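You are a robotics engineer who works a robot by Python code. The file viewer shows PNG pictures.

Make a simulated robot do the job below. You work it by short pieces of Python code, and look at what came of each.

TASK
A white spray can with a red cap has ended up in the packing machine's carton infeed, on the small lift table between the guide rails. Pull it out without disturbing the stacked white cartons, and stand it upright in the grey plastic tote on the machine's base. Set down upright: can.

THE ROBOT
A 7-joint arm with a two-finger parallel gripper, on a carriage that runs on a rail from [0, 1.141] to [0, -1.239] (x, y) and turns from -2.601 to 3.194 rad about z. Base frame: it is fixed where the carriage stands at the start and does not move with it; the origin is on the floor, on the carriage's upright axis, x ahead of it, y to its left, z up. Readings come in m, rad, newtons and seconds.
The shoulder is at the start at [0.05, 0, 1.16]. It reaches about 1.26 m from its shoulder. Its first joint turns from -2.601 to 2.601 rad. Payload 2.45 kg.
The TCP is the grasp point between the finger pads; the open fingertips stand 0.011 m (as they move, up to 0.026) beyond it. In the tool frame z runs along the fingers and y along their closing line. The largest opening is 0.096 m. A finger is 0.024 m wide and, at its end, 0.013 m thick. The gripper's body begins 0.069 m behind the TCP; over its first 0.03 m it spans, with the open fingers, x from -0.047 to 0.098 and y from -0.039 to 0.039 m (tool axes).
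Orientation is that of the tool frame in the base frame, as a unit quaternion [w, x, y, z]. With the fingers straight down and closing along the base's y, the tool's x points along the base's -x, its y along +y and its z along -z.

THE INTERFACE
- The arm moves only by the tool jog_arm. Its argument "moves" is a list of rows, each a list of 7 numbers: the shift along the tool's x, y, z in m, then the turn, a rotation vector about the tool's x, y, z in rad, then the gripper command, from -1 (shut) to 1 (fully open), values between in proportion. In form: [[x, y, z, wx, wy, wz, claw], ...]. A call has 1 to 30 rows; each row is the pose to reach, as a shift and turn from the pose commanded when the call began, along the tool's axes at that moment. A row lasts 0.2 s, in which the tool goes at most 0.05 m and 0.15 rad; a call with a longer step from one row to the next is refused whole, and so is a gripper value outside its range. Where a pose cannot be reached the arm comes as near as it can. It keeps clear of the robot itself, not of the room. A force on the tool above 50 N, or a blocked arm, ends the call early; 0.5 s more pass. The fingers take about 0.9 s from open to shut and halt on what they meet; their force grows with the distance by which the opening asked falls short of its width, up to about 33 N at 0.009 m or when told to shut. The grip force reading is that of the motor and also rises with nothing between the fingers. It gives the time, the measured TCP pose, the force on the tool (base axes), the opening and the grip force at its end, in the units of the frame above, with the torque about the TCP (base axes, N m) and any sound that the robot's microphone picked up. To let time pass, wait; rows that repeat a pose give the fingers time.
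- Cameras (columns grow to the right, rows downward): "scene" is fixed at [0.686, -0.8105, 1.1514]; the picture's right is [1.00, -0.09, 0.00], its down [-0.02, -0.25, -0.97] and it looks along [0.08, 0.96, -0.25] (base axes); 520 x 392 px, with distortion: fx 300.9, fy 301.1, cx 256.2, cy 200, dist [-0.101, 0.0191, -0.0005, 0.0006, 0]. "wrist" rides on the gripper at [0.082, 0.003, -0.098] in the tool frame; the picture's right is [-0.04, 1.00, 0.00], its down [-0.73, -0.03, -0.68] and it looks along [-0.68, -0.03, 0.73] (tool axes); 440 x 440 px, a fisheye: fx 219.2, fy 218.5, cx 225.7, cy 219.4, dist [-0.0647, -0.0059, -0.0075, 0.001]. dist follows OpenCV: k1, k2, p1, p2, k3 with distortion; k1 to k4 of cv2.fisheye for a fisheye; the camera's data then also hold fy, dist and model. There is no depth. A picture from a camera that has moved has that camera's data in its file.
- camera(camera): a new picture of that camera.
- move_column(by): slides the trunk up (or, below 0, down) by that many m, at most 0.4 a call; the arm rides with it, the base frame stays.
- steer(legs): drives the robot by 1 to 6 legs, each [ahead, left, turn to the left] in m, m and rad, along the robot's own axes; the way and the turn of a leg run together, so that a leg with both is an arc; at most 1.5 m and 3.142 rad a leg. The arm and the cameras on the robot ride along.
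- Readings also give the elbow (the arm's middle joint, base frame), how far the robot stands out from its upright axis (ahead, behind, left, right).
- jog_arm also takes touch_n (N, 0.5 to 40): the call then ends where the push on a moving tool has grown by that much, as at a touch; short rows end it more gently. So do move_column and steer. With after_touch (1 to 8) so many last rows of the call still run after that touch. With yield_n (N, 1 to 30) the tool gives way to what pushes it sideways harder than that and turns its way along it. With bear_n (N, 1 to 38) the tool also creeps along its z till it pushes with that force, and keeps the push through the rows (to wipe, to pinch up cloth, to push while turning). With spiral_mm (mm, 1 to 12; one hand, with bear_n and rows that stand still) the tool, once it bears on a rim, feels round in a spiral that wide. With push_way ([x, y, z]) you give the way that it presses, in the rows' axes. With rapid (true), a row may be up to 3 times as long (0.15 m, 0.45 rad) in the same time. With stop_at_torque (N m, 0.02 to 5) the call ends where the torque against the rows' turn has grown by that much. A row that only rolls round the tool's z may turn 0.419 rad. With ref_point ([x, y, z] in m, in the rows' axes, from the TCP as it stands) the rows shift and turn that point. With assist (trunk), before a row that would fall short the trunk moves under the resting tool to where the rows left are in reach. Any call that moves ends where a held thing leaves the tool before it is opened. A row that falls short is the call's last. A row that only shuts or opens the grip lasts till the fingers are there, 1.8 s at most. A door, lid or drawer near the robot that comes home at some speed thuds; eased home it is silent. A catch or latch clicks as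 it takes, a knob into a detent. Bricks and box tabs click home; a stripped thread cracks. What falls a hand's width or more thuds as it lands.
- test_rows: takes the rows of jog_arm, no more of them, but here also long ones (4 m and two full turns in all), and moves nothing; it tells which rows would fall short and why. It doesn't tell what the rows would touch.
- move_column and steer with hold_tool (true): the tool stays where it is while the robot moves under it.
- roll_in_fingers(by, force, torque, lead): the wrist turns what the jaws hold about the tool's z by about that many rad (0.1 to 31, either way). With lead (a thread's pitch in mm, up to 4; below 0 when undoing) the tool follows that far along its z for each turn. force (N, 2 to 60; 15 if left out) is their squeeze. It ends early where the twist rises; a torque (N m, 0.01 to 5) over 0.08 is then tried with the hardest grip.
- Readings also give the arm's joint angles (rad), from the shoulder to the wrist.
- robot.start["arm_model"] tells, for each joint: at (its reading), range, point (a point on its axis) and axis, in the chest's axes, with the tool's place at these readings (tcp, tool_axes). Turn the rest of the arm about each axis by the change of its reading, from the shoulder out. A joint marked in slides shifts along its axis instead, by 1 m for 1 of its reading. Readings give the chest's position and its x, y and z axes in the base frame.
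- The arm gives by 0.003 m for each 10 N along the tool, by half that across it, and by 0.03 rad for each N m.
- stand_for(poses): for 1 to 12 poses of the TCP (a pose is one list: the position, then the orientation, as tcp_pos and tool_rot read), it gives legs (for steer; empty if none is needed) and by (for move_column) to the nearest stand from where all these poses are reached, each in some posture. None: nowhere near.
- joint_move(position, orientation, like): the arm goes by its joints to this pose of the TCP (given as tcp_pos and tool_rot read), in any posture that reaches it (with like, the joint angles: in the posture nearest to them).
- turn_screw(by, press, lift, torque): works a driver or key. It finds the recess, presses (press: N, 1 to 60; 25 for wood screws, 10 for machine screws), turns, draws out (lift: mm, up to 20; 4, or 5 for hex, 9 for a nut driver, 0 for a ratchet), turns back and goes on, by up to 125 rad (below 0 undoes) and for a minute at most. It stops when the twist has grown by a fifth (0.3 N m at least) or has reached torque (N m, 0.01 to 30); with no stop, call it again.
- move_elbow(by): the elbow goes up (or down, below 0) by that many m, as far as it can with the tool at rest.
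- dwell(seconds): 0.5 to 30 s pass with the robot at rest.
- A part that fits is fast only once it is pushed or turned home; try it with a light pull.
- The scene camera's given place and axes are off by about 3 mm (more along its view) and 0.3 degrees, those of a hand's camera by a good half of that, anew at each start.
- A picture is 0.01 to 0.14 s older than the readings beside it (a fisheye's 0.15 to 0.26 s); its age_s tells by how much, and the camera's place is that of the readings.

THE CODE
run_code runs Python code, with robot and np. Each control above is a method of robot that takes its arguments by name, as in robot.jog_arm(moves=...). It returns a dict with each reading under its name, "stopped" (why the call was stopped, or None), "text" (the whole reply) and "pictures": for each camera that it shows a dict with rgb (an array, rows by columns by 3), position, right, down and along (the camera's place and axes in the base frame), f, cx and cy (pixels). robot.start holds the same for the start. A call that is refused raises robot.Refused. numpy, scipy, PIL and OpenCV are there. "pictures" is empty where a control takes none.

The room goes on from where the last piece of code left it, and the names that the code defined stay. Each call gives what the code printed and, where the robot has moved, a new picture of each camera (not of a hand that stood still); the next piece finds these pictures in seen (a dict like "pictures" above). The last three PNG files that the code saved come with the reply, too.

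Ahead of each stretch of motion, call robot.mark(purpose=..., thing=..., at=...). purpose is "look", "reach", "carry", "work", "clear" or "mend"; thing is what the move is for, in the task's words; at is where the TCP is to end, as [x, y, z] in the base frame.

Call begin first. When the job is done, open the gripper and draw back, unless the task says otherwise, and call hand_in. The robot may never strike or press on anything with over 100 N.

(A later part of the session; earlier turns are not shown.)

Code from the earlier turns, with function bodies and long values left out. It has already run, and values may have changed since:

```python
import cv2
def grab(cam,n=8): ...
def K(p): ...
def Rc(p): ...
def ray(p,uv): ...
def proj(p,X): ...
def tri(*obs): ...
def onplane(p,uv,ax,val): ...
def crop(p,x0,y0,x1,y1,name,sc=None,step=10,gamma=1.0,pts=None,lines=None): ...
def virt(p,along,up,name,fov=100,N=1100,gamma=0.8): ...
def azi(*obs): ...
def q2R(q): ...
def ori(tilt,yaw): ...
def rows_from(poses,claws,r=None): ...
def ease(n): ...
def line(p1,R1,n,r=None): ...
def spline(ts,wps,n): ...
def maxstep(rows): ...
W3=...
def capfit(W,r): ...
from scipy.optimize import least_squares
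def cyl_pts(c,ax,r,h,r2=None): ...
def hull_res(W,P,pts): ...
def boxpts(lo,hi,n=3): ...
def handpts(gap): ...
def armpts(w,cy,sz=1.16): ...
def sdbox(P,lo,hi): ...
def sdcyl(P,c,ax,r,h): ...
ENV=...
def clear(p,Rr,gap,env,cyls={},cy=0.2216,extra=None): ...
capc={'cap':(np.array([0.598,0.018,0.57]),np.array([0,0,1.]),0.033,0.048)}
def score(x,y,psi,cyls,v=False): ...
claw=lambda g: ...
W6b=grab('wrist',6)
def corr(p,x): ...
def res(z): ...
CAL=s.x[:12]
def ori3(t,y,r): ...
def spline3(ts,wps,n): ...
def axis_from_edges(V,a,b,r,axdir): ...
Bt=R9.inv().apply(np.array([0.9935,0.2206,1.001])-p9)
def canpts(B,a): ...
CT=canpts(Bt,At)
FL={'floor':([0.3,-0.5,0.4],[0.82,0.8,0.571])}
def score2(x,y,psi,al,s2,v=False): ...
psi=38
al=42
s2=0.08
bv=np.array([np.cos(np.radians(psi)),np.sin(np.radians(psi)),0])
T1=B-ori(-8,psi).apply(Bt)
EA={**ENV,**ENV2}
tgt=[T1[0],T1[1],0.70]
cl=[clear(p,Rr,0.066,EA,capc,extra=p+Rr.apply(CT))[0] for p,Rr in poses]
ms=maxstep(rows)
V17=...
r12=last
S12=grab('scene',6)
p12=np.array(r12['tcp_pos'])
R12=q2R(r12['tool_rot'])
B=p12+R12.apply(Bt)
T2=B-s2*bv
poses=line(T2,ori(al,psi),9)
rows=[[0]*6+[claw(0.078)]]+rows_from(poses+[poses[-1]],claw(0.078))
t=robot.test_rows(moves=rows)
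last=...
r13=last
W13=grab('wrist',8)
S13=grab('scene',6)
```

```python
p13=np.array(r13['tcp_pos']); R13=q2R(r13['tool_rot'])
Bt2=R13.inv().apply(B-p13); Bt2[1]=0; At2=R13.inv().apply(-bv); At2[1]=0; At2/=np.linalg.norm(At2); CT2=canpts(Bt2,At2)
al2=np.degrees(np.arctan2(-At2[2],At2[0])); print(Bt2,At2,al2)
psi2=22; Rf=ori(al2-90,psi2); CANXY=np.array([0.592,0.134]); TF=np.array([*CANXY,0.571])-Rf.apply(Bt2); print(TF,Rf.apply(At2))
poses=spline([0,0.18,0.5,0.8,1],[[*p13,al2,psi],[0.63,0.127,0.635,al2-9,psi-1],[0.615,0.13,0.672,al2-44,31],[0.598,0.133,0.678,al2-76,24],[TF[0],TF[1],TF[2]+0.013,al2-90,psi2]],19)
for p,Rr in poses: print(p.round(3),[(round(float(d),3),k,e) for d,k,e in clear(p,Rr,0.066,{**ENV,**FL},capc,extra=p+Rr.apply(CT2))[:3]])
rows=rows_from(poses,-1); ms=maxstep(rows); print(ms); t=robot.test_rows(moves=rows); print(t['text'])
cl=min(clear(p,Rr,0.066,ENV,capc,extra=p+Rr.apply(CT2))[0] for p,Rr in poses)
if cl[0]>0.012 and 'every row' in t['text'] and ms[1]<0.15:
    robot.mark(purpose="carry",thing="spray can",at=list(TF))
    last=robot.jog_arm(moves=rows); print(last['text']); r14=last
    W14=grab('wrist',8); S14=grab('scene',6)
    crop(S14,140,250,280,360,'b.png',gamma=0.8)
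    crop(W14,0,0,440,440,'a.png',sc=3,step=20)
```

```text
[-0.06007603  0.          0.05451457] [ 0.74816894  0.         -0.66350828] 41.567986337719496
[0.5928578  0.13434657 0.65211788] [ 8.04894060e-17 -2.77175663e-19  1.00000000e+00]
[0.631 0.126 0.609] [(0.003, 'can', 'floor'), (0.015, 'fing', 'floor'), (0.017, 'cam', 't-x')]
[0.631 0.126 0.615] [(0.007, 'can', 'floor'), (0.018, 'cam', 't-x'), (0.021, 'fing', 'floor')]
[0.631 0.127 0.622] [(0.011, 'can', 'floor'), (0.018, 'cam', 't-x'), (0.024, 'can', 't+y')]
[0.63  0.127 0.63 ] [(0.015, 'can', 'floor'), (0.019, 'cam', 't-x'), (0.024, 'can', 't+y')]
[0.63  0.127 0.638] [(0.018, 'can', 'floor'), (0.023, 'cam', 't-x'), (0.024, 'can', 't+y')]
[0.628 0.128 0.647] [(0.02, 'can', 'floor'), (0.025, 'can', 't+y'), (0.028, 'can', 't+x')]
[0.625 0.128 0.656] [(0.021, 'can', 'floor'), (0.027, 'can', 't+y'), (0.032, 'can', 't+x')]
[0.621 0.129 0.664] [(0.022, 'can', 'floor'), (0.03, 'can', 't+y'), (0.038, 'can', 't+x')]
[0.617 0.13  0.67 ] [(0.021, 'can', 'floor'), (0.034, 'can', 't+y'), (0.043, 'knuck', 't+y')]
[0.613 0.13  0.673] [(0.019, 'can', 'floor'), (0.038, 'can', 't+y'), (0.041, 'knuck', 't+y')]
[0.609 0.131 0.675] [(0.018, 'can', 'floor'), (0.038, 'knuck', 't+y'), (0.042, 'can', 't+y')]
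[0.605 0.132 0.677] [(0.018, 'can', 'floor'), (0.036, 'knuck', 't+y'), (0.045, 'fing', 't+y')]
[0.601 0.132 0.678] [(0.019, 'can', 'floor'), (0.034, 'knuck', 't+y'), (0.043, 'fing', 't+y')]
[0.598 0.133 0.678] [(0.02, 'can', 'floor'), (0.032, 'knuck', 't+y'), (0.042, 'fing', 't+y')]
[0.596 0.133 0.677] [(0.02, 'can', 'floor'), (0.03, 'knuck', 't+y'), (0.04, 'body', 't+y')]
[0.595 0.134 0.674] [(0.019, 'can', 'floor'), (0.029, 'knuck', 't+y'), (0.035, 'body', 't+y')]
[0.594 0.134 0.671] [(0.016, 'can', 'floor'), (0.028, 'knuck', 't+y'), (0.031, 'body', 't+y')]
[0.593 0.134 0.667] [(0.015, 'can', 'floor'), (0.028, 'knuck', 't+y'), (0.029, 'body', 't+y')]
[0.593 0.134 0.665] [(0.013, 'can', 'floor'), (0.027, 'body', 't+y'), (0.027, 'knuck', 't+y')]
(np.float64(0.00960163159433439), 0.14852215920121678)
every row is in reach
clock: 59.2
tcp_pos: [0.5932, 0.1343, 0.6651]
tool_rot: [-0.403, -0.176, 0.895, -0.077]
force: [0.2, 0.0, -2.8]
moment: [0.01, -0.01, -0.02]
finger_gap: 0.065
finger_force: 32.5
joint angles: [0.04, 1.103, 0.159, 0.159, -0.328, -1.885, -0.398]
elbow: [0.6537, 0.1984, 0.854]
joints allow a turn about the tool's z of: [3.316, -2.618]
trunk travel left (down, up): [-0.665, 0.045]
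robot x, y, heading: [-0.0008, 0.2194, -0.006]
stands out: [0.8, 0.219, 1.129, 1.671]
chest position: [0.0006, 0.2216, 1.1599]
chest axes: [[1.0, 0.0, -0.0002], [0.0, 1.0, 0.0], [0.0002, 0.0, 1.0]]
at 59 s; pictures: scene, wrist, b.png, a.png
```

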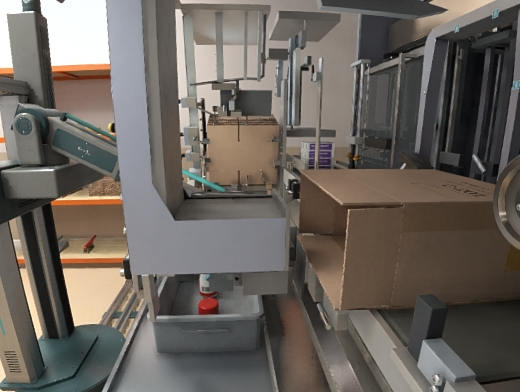

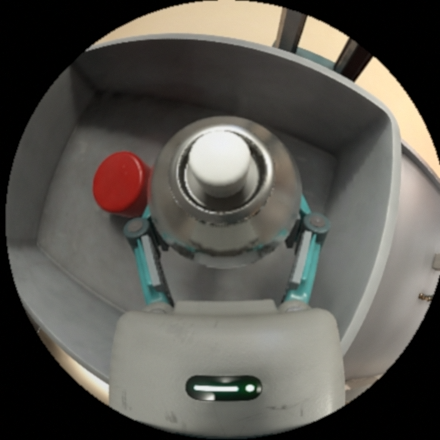

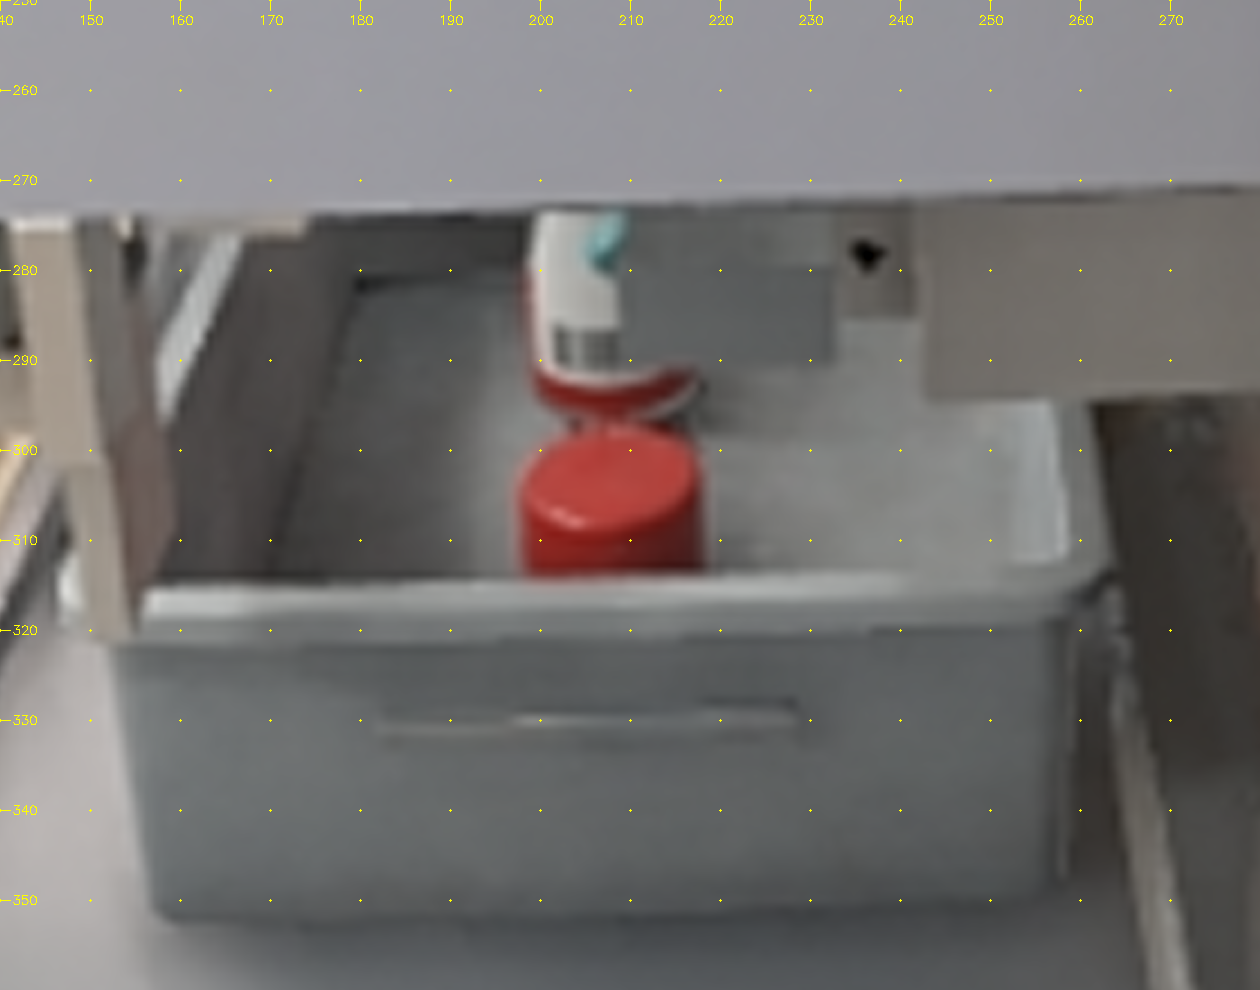

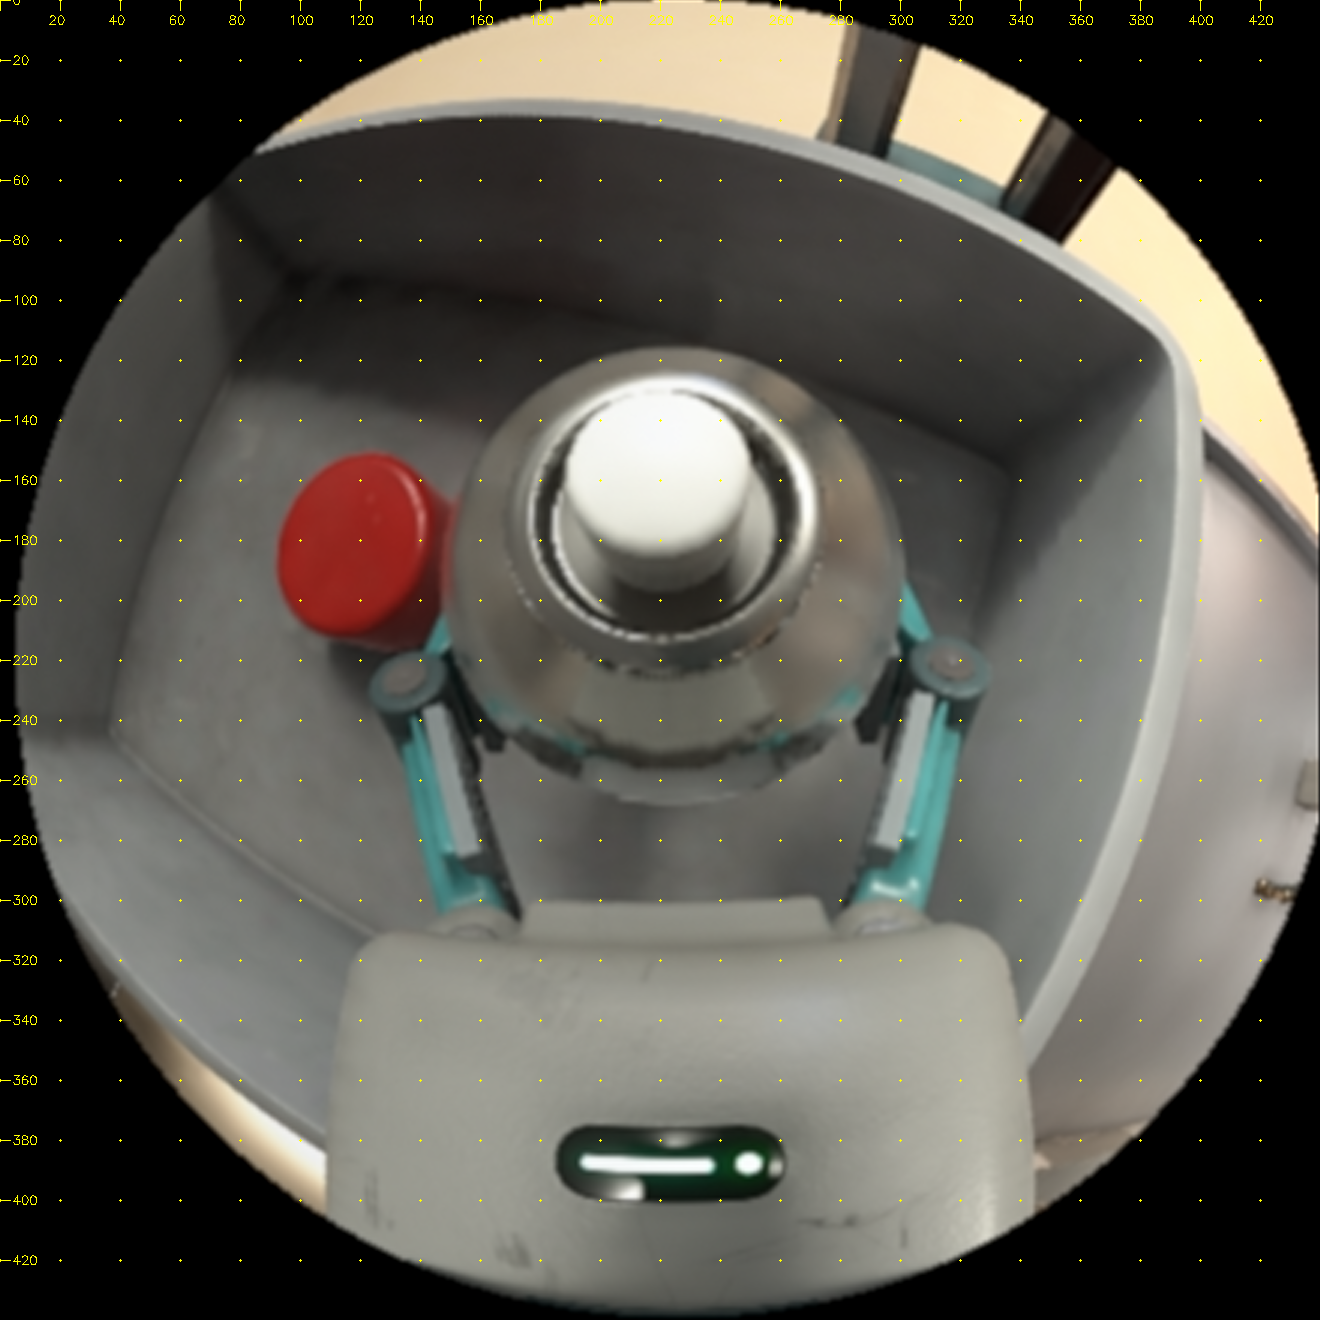

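```python
robot.mark(purpose="carry",thing="spray can",at=list(TF))
p=np.array(last['tcp_pos'])
rows=rows_from([([p[0],p[1],z],Rf) for z in np.arange(0.662,0.64,-0.003)],-1)
last=robot.jog_arm(moves=rows,touch_n=4); print(last['text']); r15=last
if last['stopped'] and abs(last['tcp_pos'][2]-TF[2])<0.005:
    robot.mark(purpose="clear",thing="spray can",at=list(last['tcp_pos']))
    last=robot.jog_arm(moves=[[0]*6+[claw(0.084)]]); print(last['text'])
r16=last; W16=grab('wrist',10); S16=grab('scene',8)
V18=virt(corr(W16,CAL),[0.0001,0,-1],[1,0,0],'a.png',fov=80,N=1300,gamma=0.8)
crop(S16,140,250,280,360,'b.png',gamma=0.8)
```

```text
clock: 60.9
tcp_pos: [0.5929, 0.1328, 0.6535]
tool_rot: [-0.403, -0.176, 0.895, -0.077]
force: [-0.5, -0.5, -2.6]
moment: [-0.02, 0.0, 0.0]
finger_gap: 0.065
finger_force: 32.1
joint angles: [0.038, 1.087, 0.162, 0.162, -0.326, -1.871, -0.393]
elbow: [0.6543, 0.1959, 0.8403]
joints allow a turn about the tool's z of: [3.316, -2.618]
trunk travel left (down, up): [-0.665, 0.045]
robot x, y, heading: [-0.0008, 0.2194, -0.006]
stands out: [0.8, 0.218, 1.129, 1.671]
chest position: [0.0005, 0.2216, 1.1599]
chest axes: [[1.0, 0.0, -0.0001], [0.0, 1.0, 0.0], [0.0001, 0.0, 1.0]]
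stopped in row 6: the force on the tool changed by as much as was asked; the commanded pose now lies on the row's line, as far along as the tool got
clock: 61.6
tcp_pos: [0.5929, 0.1328, 0.6536]
tool_rot: [-0.403, -0.176, 0.895, -0.077]
force: [0.2, -0.7, -0.5]
mean force: [0.0, 0.44, -0.86]
moment: [0.04, -0.02, 0.03]
finger_gap: 0.0835
finger_force: 0.0
joint angles: [0.038, 1.087, 0.162, 0.162, -0.326, -1.873, -0.393]
elbow: [0.6543, 0.1959, 0.8403]
joints allow a turn about the tool's z of: [3.316, -2.618]
trunk travel left (down, up): [-0.665, 0.045]
robot x, y, heading: [-0.0008, 0.2194, -0.006]
stands out: [0.8, 0.218, 1.129, 1.671]
chest position: [0.0004, 0.2216, 1.1599]
chest axes: [[1.0, 0.0, 0.0], [0.0, 1.0, 0.0], [0.0, 0.0, 1.0]]
at 62 s; pictures: scene, wrist, a.png, b.png
```

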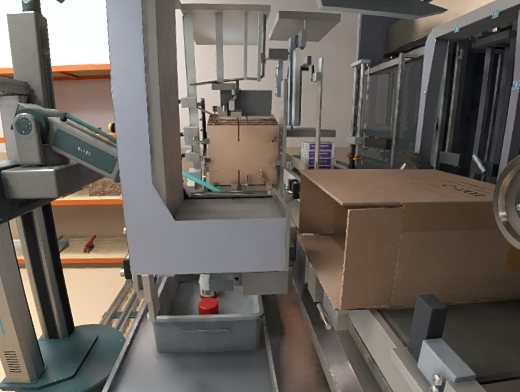

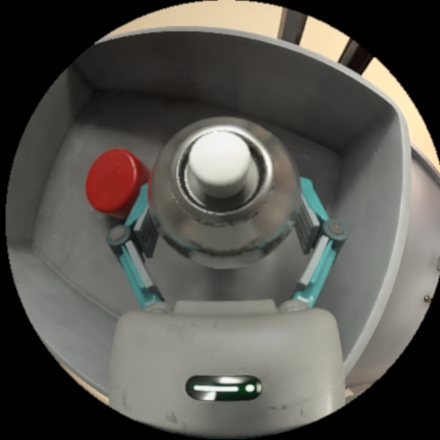

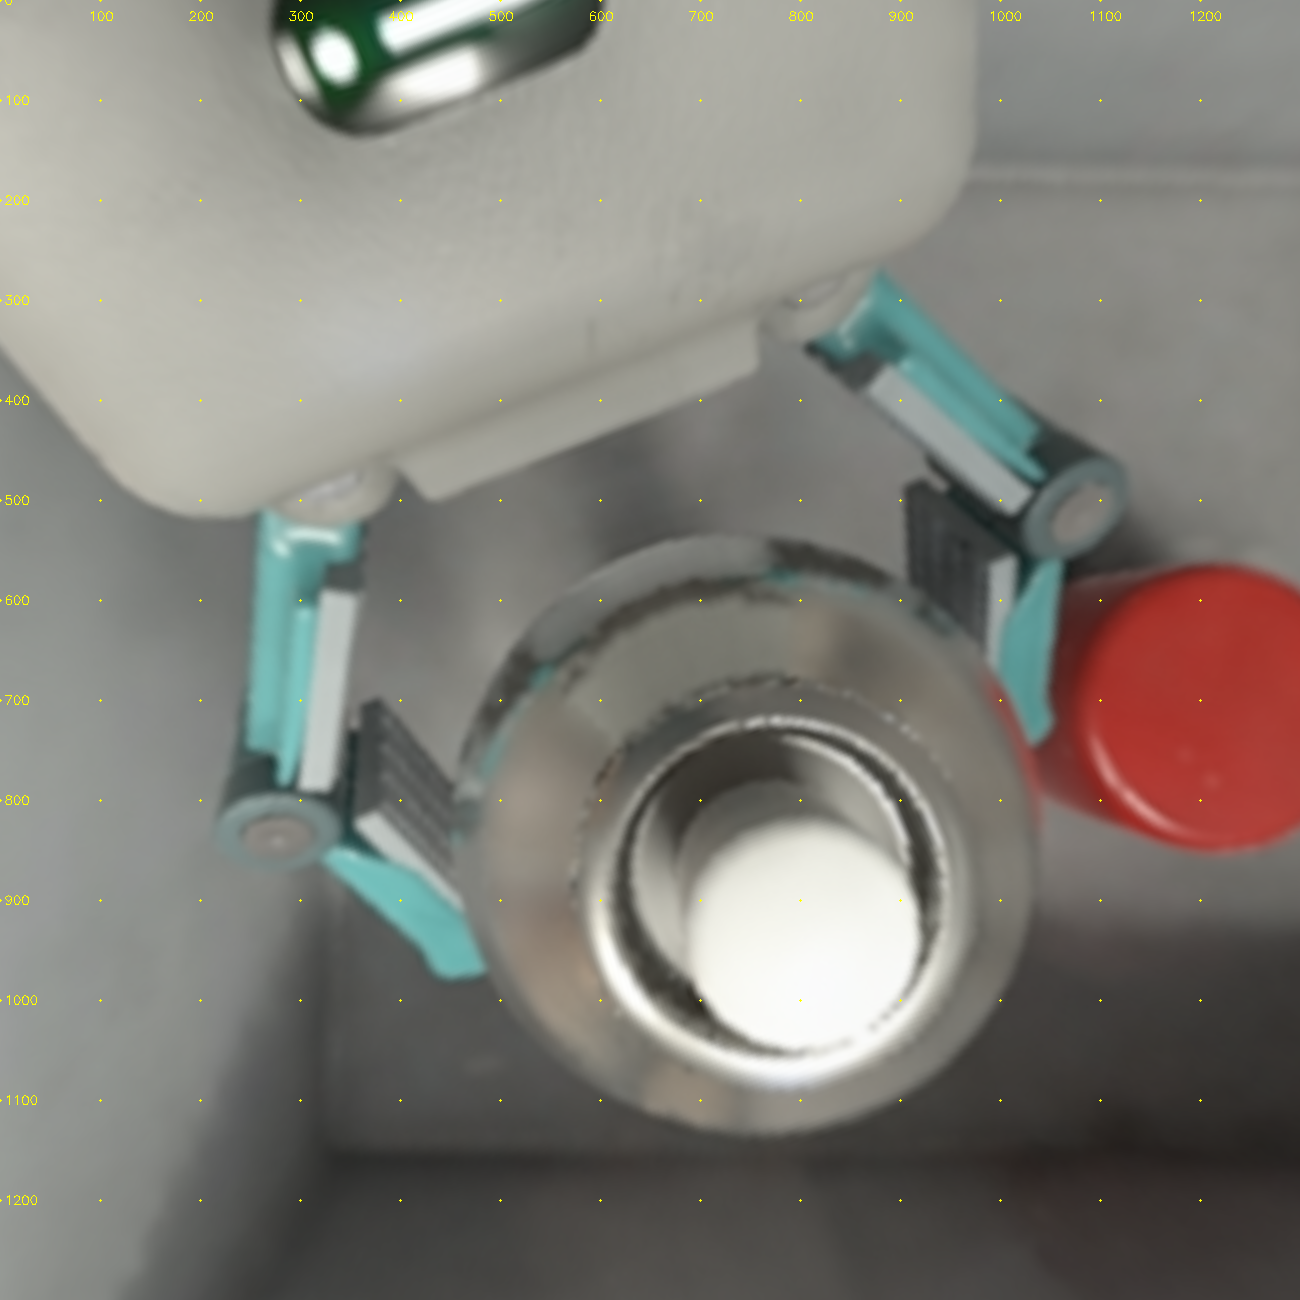

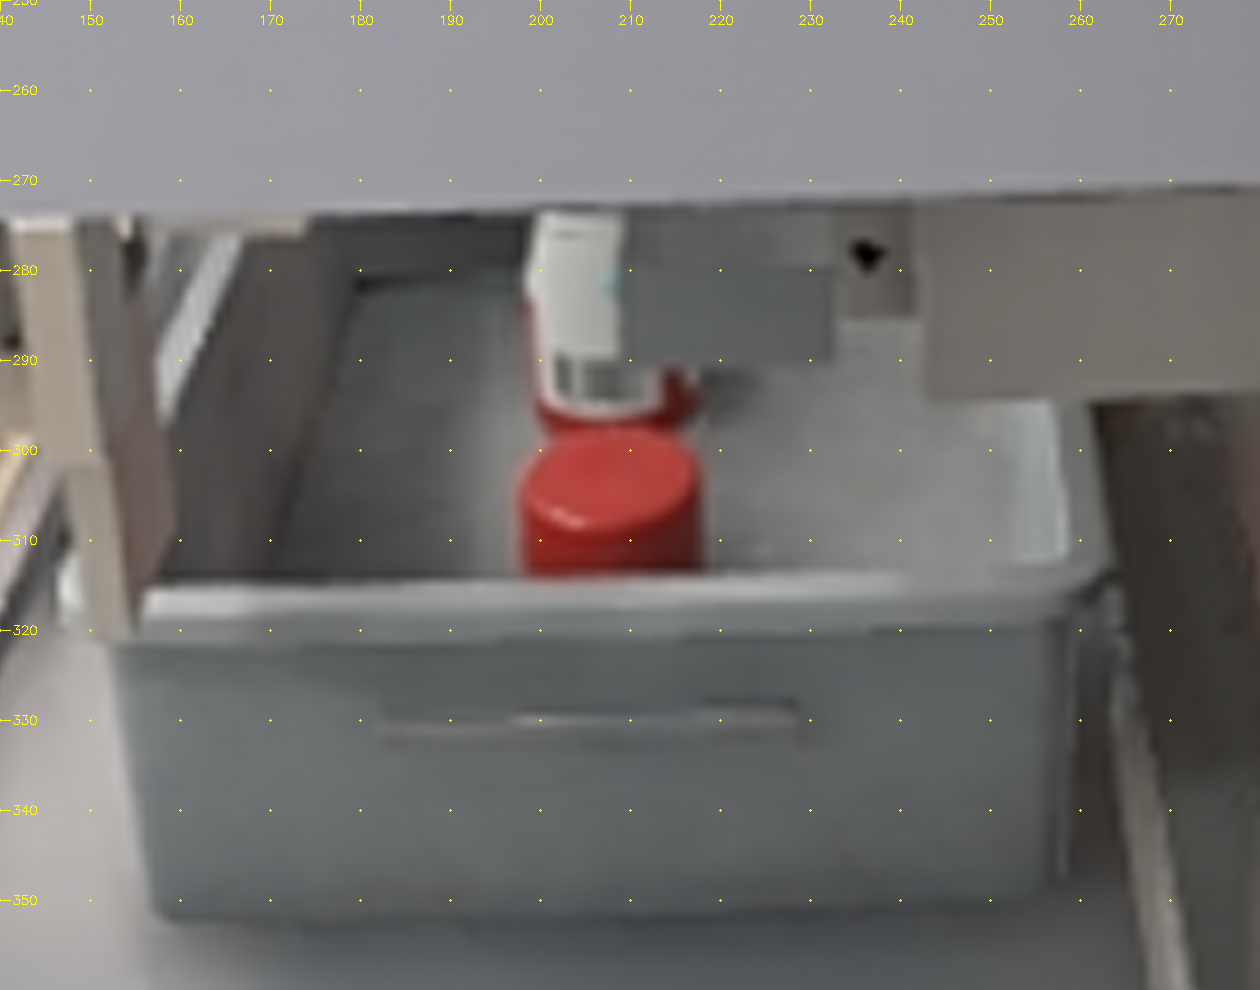

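```python
cp=V18['position']; print(cp,'can',onplane(V18,(747,835.5),2,cp[2]-0.086),'nozzle',onplane(V18,(806,935),2,0.732),'cap',onplane(V18,(1222,708),2,0.616))
canc={'canb':(np.array([0.592,0.1325,0.571]),np.array([0,0,1.]),0.0335,0.132),'noz':(np.array([0.592,0.1325,0.571]),np.array([0,0,1.]),0.018,0.163)}
tgt=[0.599,0.019,0.66]
poses=spline([0,0.25,0.48,0.72,1],[[*last['tcp_pos'],al2-90,psi2],[0.598,0.135,0.715,-33,20],[0.597,0.115,0.765,-15,12],[0.596,0.04,0.75,-2,3],[*tgt,0,0]],16)
cl=[clear(p,Rr,0.082,ENV,{**capc,**canc})[0] for p,Rr in poses]
for (p,_),c in zip(poses,cl): print(p.round(3),round(float(c[0]),3),c[1:])
rows=rows_from(poses,claw(0.084)); ms=maxstep(rows); print(ms); t=robot.test_rows(moves=rows); print(t['text'])
if min(cl)[0]>0.006 and 'every row' in t['text'] and ms[1]<0.15 and ms[0]<0.05:
    robot.mark(purpose="mend",thing="red cap",at=[0.599,0.019,0.604])
    last=robot.jog_arm(moves=rows); print(last['text']); r17=last
    W17=grab('wrist',10); S17=grab('scene',6)
    crop(S17,140,250,280,360,'b.png',gamma=0.8)
    crop(W17,0,0,440,440,'a.png',sc=3,step=20)
```

```text
[0.610399   0.13923876 0.78184371] can [0.5898 0.1285 0.6958] nozzle [0.5921 0.1292 0.732 ] cap [0.598  0.0168 0.616 ]
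[0.594 0.133 0.661] 0.007 ('fing', 'canb')
[0.595 0.134 0.672] 0.007 ('fing', 'canb')
[0.597 0.135 0.685] 0.007 ('fing', 'canb')
[0.598 0.135 0.701] 0.007 ('fing', 'canb')
[0.598 0.135 0.717] 0.007 ('fing', 'canb')
[0.598 0.131 0.739] 0.018 ('fing', 'canb')
[0.597 0.123 0.759] 0.015 ('fing', 'noz')
[0.597 0.111 0.765] 0.013 ('fing', 'noz')
[0.596 0.084 0.762] 0.011 ('fing', 'noz')
[0.596 0.053 0.756] 0.01 ('fing', 'noz')
[0.596 0.038 0.748] 0.023 ('fing', 'noz')
[0.596 0.03  0.733] 0.02 ('body', 'sblock')
[0.597 0.024 0.712] 0.017 ('body', 'sblock')
[0.598 0.021 0.692] 0.015 ('body', 'sblock')
[0.598 0.019 0.673] 0.015 ('body', 'sblock')
[0.599 0.019 0.66 ] 0.014 ('body', 'sblock')
(np.float64(0.031455526167107506), 0.1296407046572481)
every row is in reach
clock: 65.3
tcp_pos: [0.5987, 0.0198, 0.658]
tool_rot: [0.001, 0.003, 1.0, -0.003]
force: [0.2, 0.0, -0.3]
moment: [-0.04, 0.03, 0.0]
finger_gap: 0.0835
finger_force: 0.0
joint angles: [0.349, 1.117, 0.094, 0.094, -0.005, -1.114, -0.342]
elbow: [0.5133, 0.0515, 0.9192]
joints allow a turn about the tool's z of: [3.316, -2.618]
trunk travel left (down, up): [-0.665, 0.045]
robot x, y, heading: [-0.0008, 0.2194, -0.006]
stands out: [0.646, 0.219, 1.129, 1.671]
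chest position: [0.0004, 0.2216, 1.1599]
chest axes: [[1.0, 0.0, 0.0], [0.0, 1.0, 0.0], [0.0, 0.0, 1.0]]
at 65 s; pictures: scene, wrist, b.png, a.png
```

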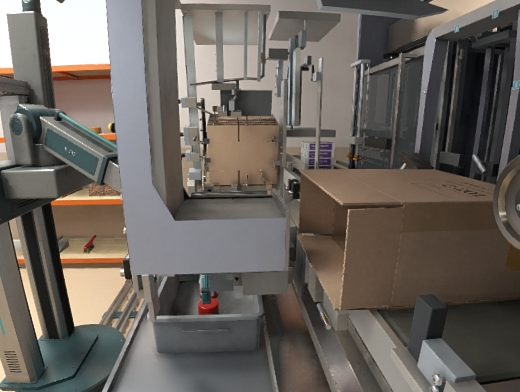

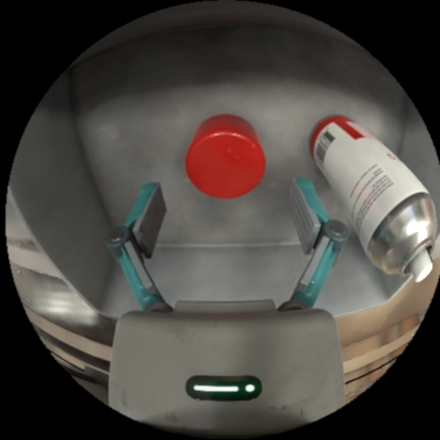

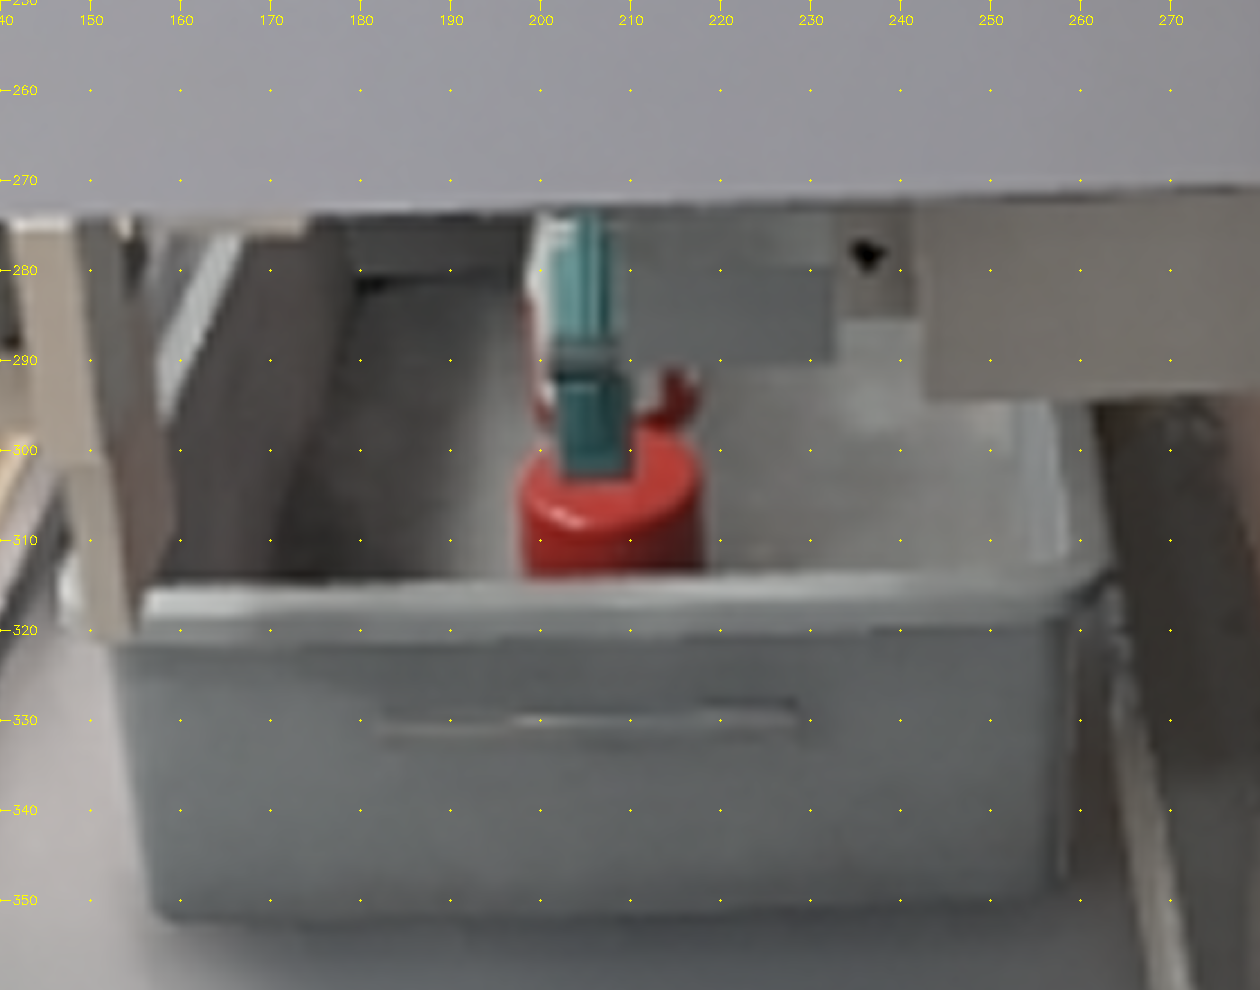

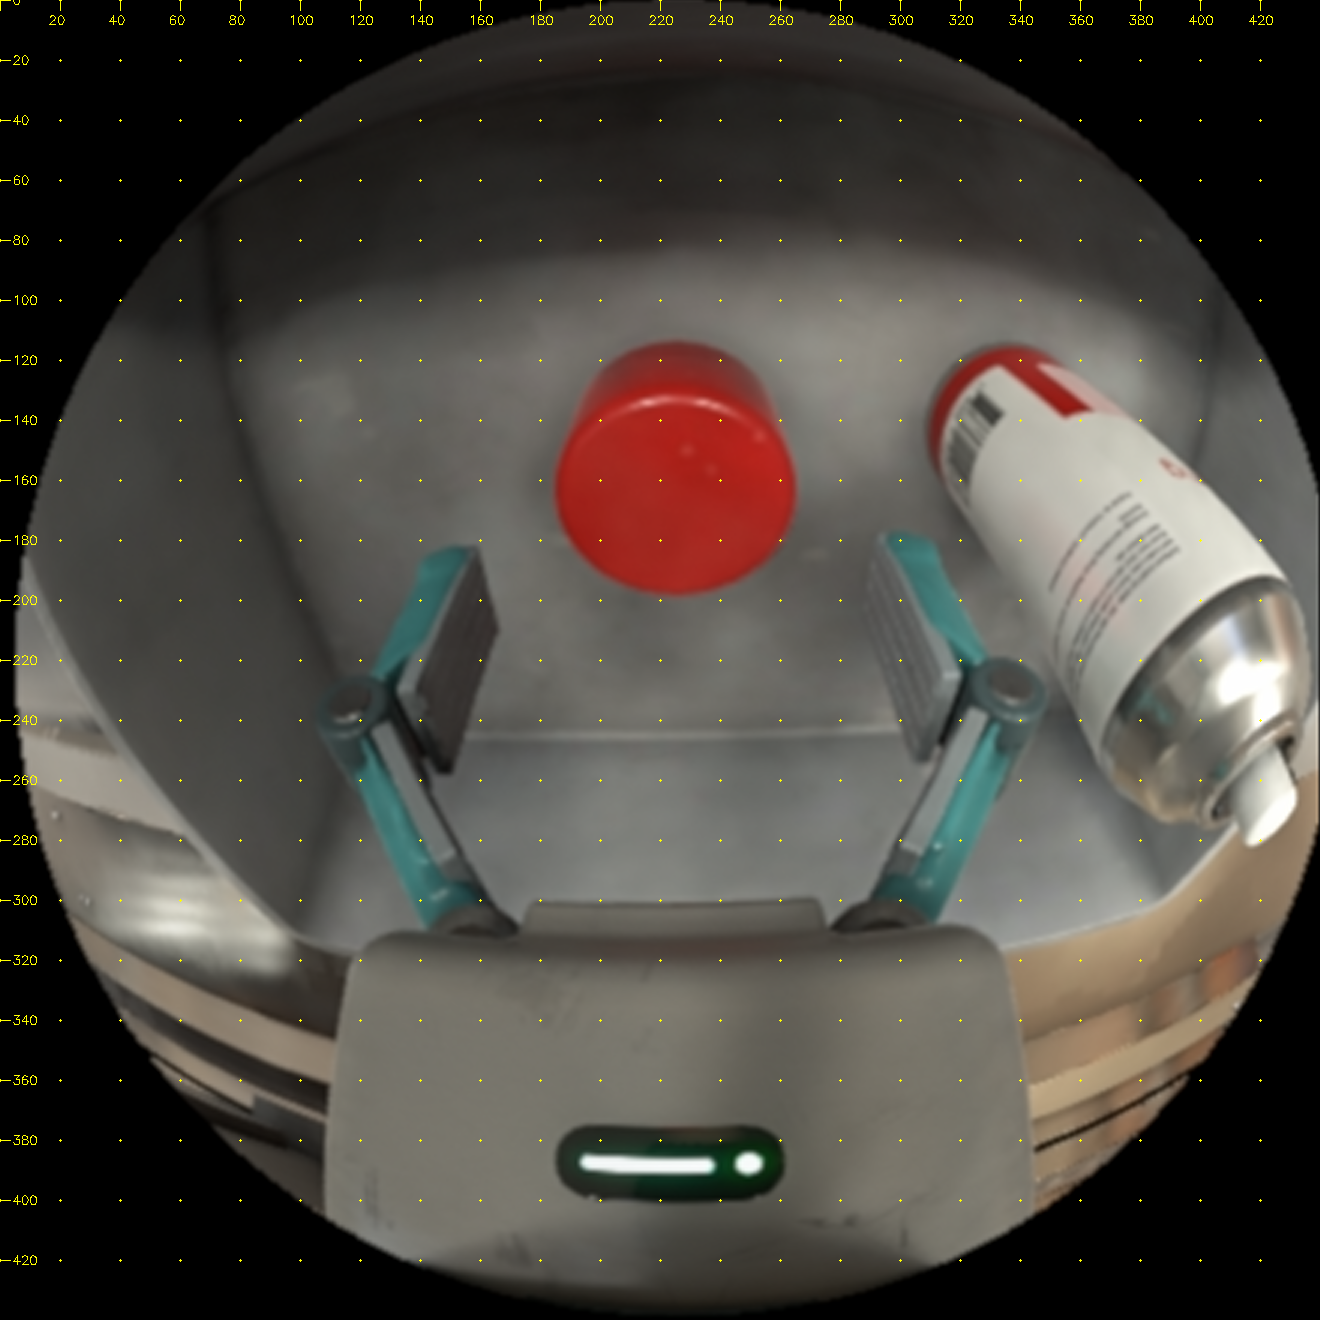

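```python
V19=virt(corr(W17,CAL),[0.0001,0,-1],[1,0,0],None,fov=140,N=1300)
from scipy.ndimage import map_coordinates
def fit_hull(W,model,x0,mask=None,it=4,w=3.0):
    x=np.array(x0,float); rgb=W['rgb']
    for k in range(it):
        h=cv2.convexHull(proj(W,model(x)).astype(np.float32))[:,0,:].astype(float)
        h=np.vstack([h,h[:1]]); L=np.r_[0,np.cumsum(np.linalg.norm(np.diff(h,axis=0),axis=1))]; s=np.arange(0,L[-1],2.0)
        P=np.c_[np.interp(s,L,h[:,0]),np.interp(s,L,h[:,1])]; T=np.roll(P,-1,0)-np.roll(P,1,0); N=np.c_[T[:,1],-T[:,0]]; N/=np.linalg.norm(N,axis=1,keepdims=True)
        o=np.arange(-w,w+.01,0.25); Q=P[:,None]+N[:,None]*o[None,:,None]
        I=np.stack([map_coordinates(rgb[...,c],[Q[...,1],Q[...,0]],order=3) for c in range(3)],-1)
        g=np.linalg.norm(np.gradient(I,axis=1),axis=2); j=g.argmax(1); good=(g.max(1)>2.5)&(j>0)&(j<len(o)-1)
        E=Q[np.arange(len(P)),j]
        if mask: good&=mask(E)
        E=E[good]
        f=lambda z: hull_res(W,model(z),E)
        def jac(z): return np.array([(f(z+d)-f(z-d))/0.2 for d in np.eye(len(z))*0.1]).T
        r=least_squares(f,x,jac=jac,loss='soft_l1',f_scale=0.3); x=r.x
    return x.round(2),len(E),np.abs(r.fun).mean().round(2)
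def ring(c,r): t=np.linspace(0,2*np.pi,120,endpoint=False); return np.c_[c[0]+r*np.cos(t),c[1]+r*np.sin(t),np.full(120,c[2])]
def capmodel(x,y,z,r=32,h=47): return np.vstack([ring([x,y,z],r),ring([x,y,z+h-3],r),ring([x,y,z+h-0.9],r-0.9),ring([x,y,z+h],r-3)])/1000
for nm,cal in[('cal',CAL),('half',CAL/2),('raw',CAL*0)]:
    Wc=corr(W17,cal)
    print(nm,'cap',fit_hull(Wc,lambda z:capmodel(z[0],z[1],571,z[2],z[3]),[598,18,32,47],w=5))
    print(nm,'can',fit_hull(Wc,lambda z:np.vstack([ring([z[0],z[1],575],z[2]),ring([z[0],z[1],696],z[2])])/1000,[591,131,33],mask=lambda E:(E[:,0]+E[:,1]<612),w=5))
    print(nm,'cap low',fit_hull(corr(W6b,cal),lambda z:capmodel(z[0],z[1],571,z[2],z[3]),[598,18,32,47],w=6))
    print(nm,'can top',fit_hull(corr(W16,cal),lambda z:ring(z,33)/1000,[590,130,696],w=6))
    print(nm,'cap W16',fit_hull(corr(W16,cal),lambda z:capmodel(z[0],z[1],571,32,z[2]),[598,18,47],mask=lambda E:(E[:,0]<138)&(E[:,1]<214),w=5))
```

```text
cal cap (array([594.21,  15.95,  30.17,  45.74]), 130, np.float64(0.14))
cal can (array([591.67, 135.41,  34.47]), 115, np.float64(1.13))
cal cap low (array([596.79,  16.49,  31.98,  43.27]), 194, np.float64(0.51))
cal can top (array([590.19, 128.51, 695.83]), 224, np.float64(1.08))
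cal cap W16 (array([597.6 ,  10.56,  38.17]), 62, np.float64(0.58))
half cap (array([595.27,  17.3 ,  30.06,  45.56]), 130, np.float64(0.13))
half can (array([592.86, 136.21,  34.32]), 116, np.float64(1.13))
half cap low (array([597.62,  17.91,  31.78,  43.05]), 194, np.float64(0.51))
half can top (array([589.97, 130.02, 694.38]), 224, np.float64(1.08))
half cap W16 (array([597.33,  11.93,  37.01]), 62, np.float64(0.63))
raw cap (array([596.38,  18.65,  29.98,  45.25]), 130, np.float64(0.13))
raw can (array([593.75, 136.93,  34.06]), 115, np.float64(1.15))
raw cap low (array([598.49,  19.35,  31.6 ,  42.79]), 194, np.float64(0.51))
raw can top (array([589.75, 131.52, 692.9 ]), 224, np.float64(1.08))
raw cap W16 (array([597.17,  12.48,  34.95]), 62, np.float64(0.6))
at 65 s; pictures: none, as the robot has not moved
```

```python
def capmodel(x,y,z,r=32.3,rt=30,h=47): return np.vstack([ring([x,y,z],r),ring([x,y,z+h-3],rt),ring([x,y,z+h-0.9],rt-0.9),ring([x,y,z+h],rt-3)])/1000
CH=CAL.copy(); CH[:6]/=2
for nm,cal in[('cal',CAL),('half',CH),('raw',CAL*0)]:
    for k,W in[('17',W17),('6b',W6b)]:
        print(nm,k,fit_hull(corr(W,cal),lambda z:capmodel(z[0],z[1],571,z[2],z[3],z[4]),[597,18,32,30,46],w=4))
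    print(nm,'orig on can',fit_hull(corr(W3,cal),lambda z:capmodel(z[0],z[1],z[2],32.3,30,46),[1021,258,1096],mask=lambda E:E[:,1]>140,w=3))
Wc=corr(W17,CH)
crop(Wc,290,100,440,300,'a.png',pts=np.vstack([ring([592,132,575],32.7),ring([592,132,696],32.7),ring([592,132,732],7.5)[::4]])/1000)
crop(corr(W6b,CH),140,120,310,290,'b.png',pts=capmodel(598,18,571)[::2])
virt(corr(W13,CH),np.array([0.598,0.018,0.62])-W13['position'],[0,0,1],'c.png',fov=70,N=900);
```

```text
cal 17 (array([594.03,  15.94,  30.01,  30.15,  45.99]), 130, np.float64(0.14))
cal 6b (array([596.37,  16.52,  31.61,  31.94,  43.54]), 193, np.float64(0.46))
cal orig on can (array([1015.36,  256.47, 1104.15]), 92, np.float64(0.64))
half 17 (array([595.17,  17.31,  29.98,  30.04,  45.72]), 130, np.float64(0.14))
half 6b (array([597.27,  17.95,  31.46,  31.72,  43.29]), 193, np.float64(0.45))
half orig on can (array([1016.71,  257.83, 1103.39]), 92, np.float64(0.64))
raw 17 (array([596.24,  18.66,  29.87,  29.94,  45.52]), 130, np.float64(0.14))
raw 6b (array([598.11,  19.38,  31.26,  31.53,  43.06]), 193, np.float64(0.46))
raw orig on can (array([1017.97,  259.19, 1102.74]), 92, np.float64(0.65))
at 65 s; pictures: a.png, b.png, c.png
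```

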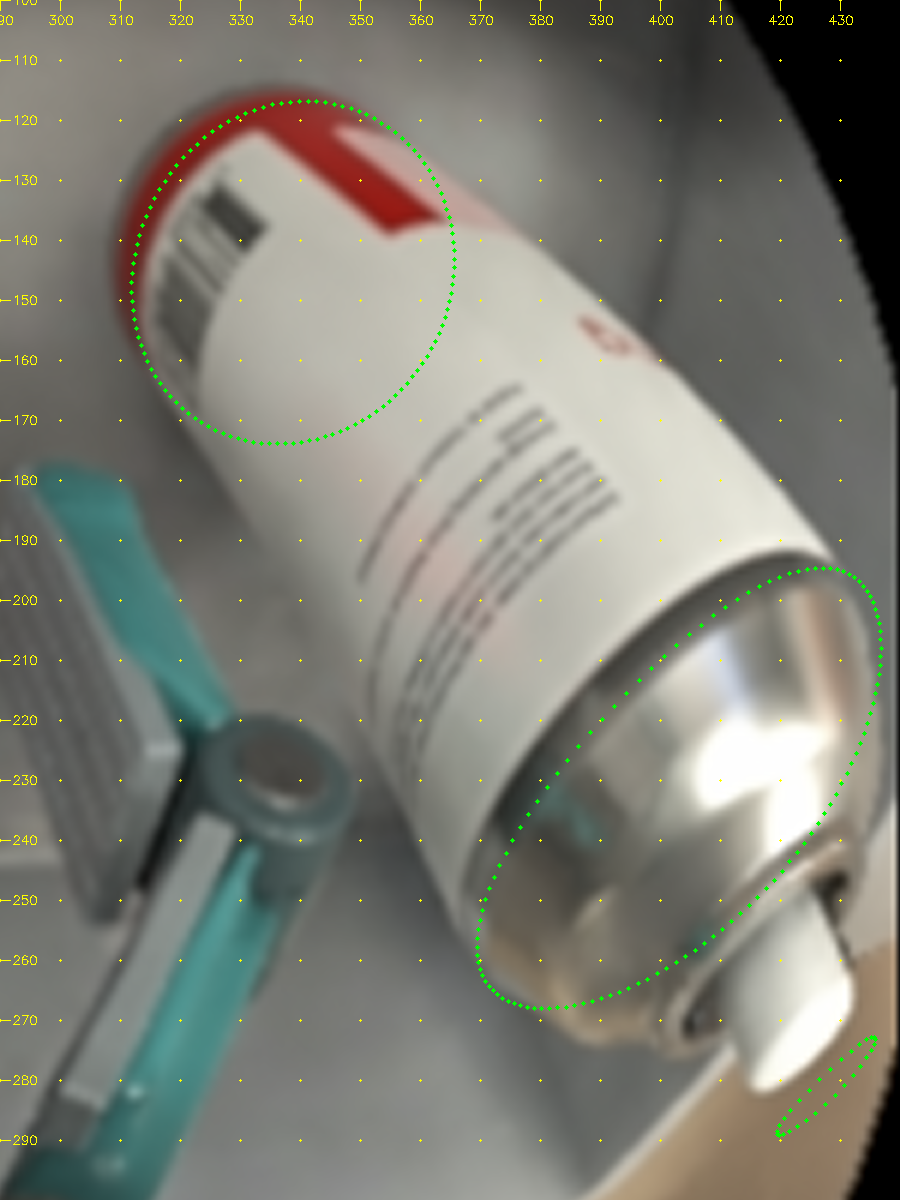

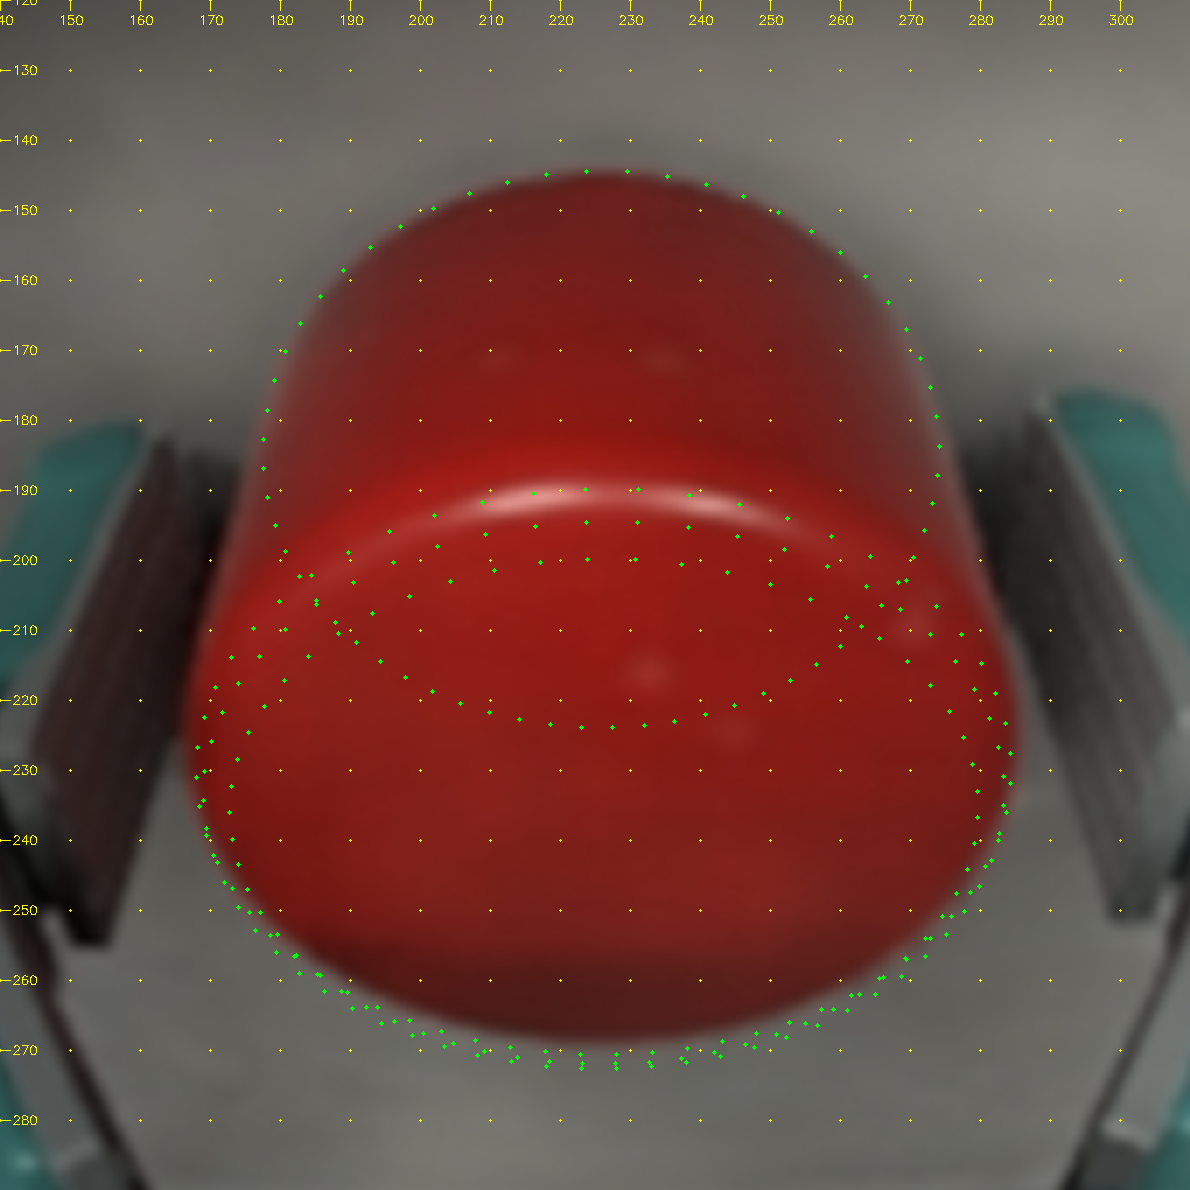

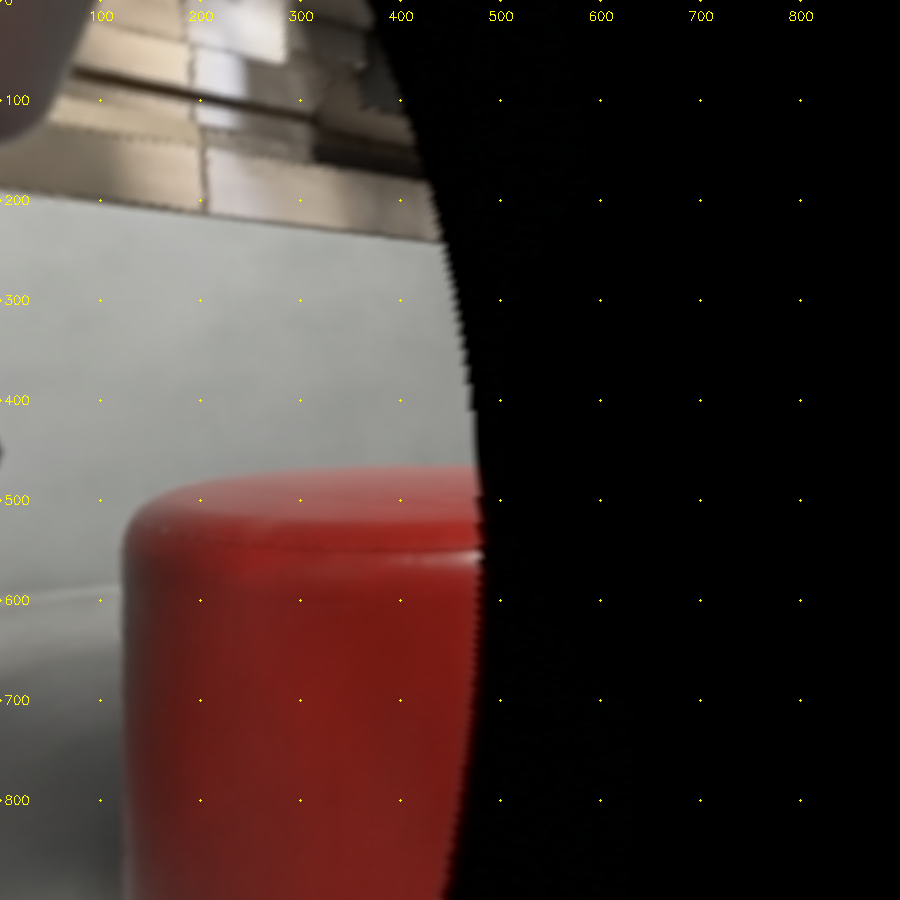

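```python
last=robot.dwell(seconds=0.5); r17=last; print(last['tcp_pos'],last['tool_rot'],last.get('mean force'))
W17=grab('wrist',10); print(W17['age_s'])
def capmodel(x,y,z,r=32,h=47,f=4): return np.vstack([ring([x,y,z],r),ring([x,y,z+h-f],r),ring([x,y,z+h-0.3*f],r-0.3*f),ring([x,y,z+h],r-f)])/1000
for nm,cal in[('cal',CAL),('half',CH),('raw',CAL*0)]:
    for k,W in[('17',W17),('6b',W6b)]:
        print(nm,k,fit_hull(corr(W,cal),lambda z:capmodel(z[0],z[1],571,z[2],z[3]),[597,18,32,45],w=4))
    print(nm,'can',fit_hull(corr(W17,cal),lambda z:np.vstack([ring([z[0],z[1],575],z[2]),ring([z[0],z[1],696],z[2])])/1000,[592,132,33],mask=lambda E:(E[:,0]+E[:,1]<612),w=3))
Wc=corr(W17,CH)
crop(Wc,290,100,440,300,'a.png',pts=np.vstack([ring([592,132,575],32.7),ring([592,132,696],32.7),ring([592,132,732],7.5)[::4]])/1000)
```

```text
[0.5987, 0.0199, 0.6583] [0.001, 0.003, 1.0, -0.003] [0.02, -0.18, -0.17]
0.228
cal 17 (array([595.91,  15.57,  30.99,  47.13]), 132, np.float64(0.15))
cal 6b (array([596.85,  16.5 ,  32.03,  43.76]), 194, np.float64(0.41))
cal can (array([589.18, 132.22,  33.44]), 114, np.float64(0.84))
half 17 (array([596.96,  16.93,  30.87,  46.95]), 132, np.float64(0.15))
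half 6b (array([597.65,  17.94,  31.81,  43.58]), 194, np.float64(0.42))
half can (array([589.8 , 132.25,  33.01]), 113, np.float64(0.95))
raw 17 (array([597.98,  18.28,  30.75,  46.8 ]), 132, np.float64(0.15))
raw 6b (array([598.49,  19.36,  31.62,  43.34]), 194, np.float64(0.43))
raw can (array([590.73, 132.83,  32.81]), 115, np.float64(0.97))
at 66 s; pictures: scene, wrist, a.png
```

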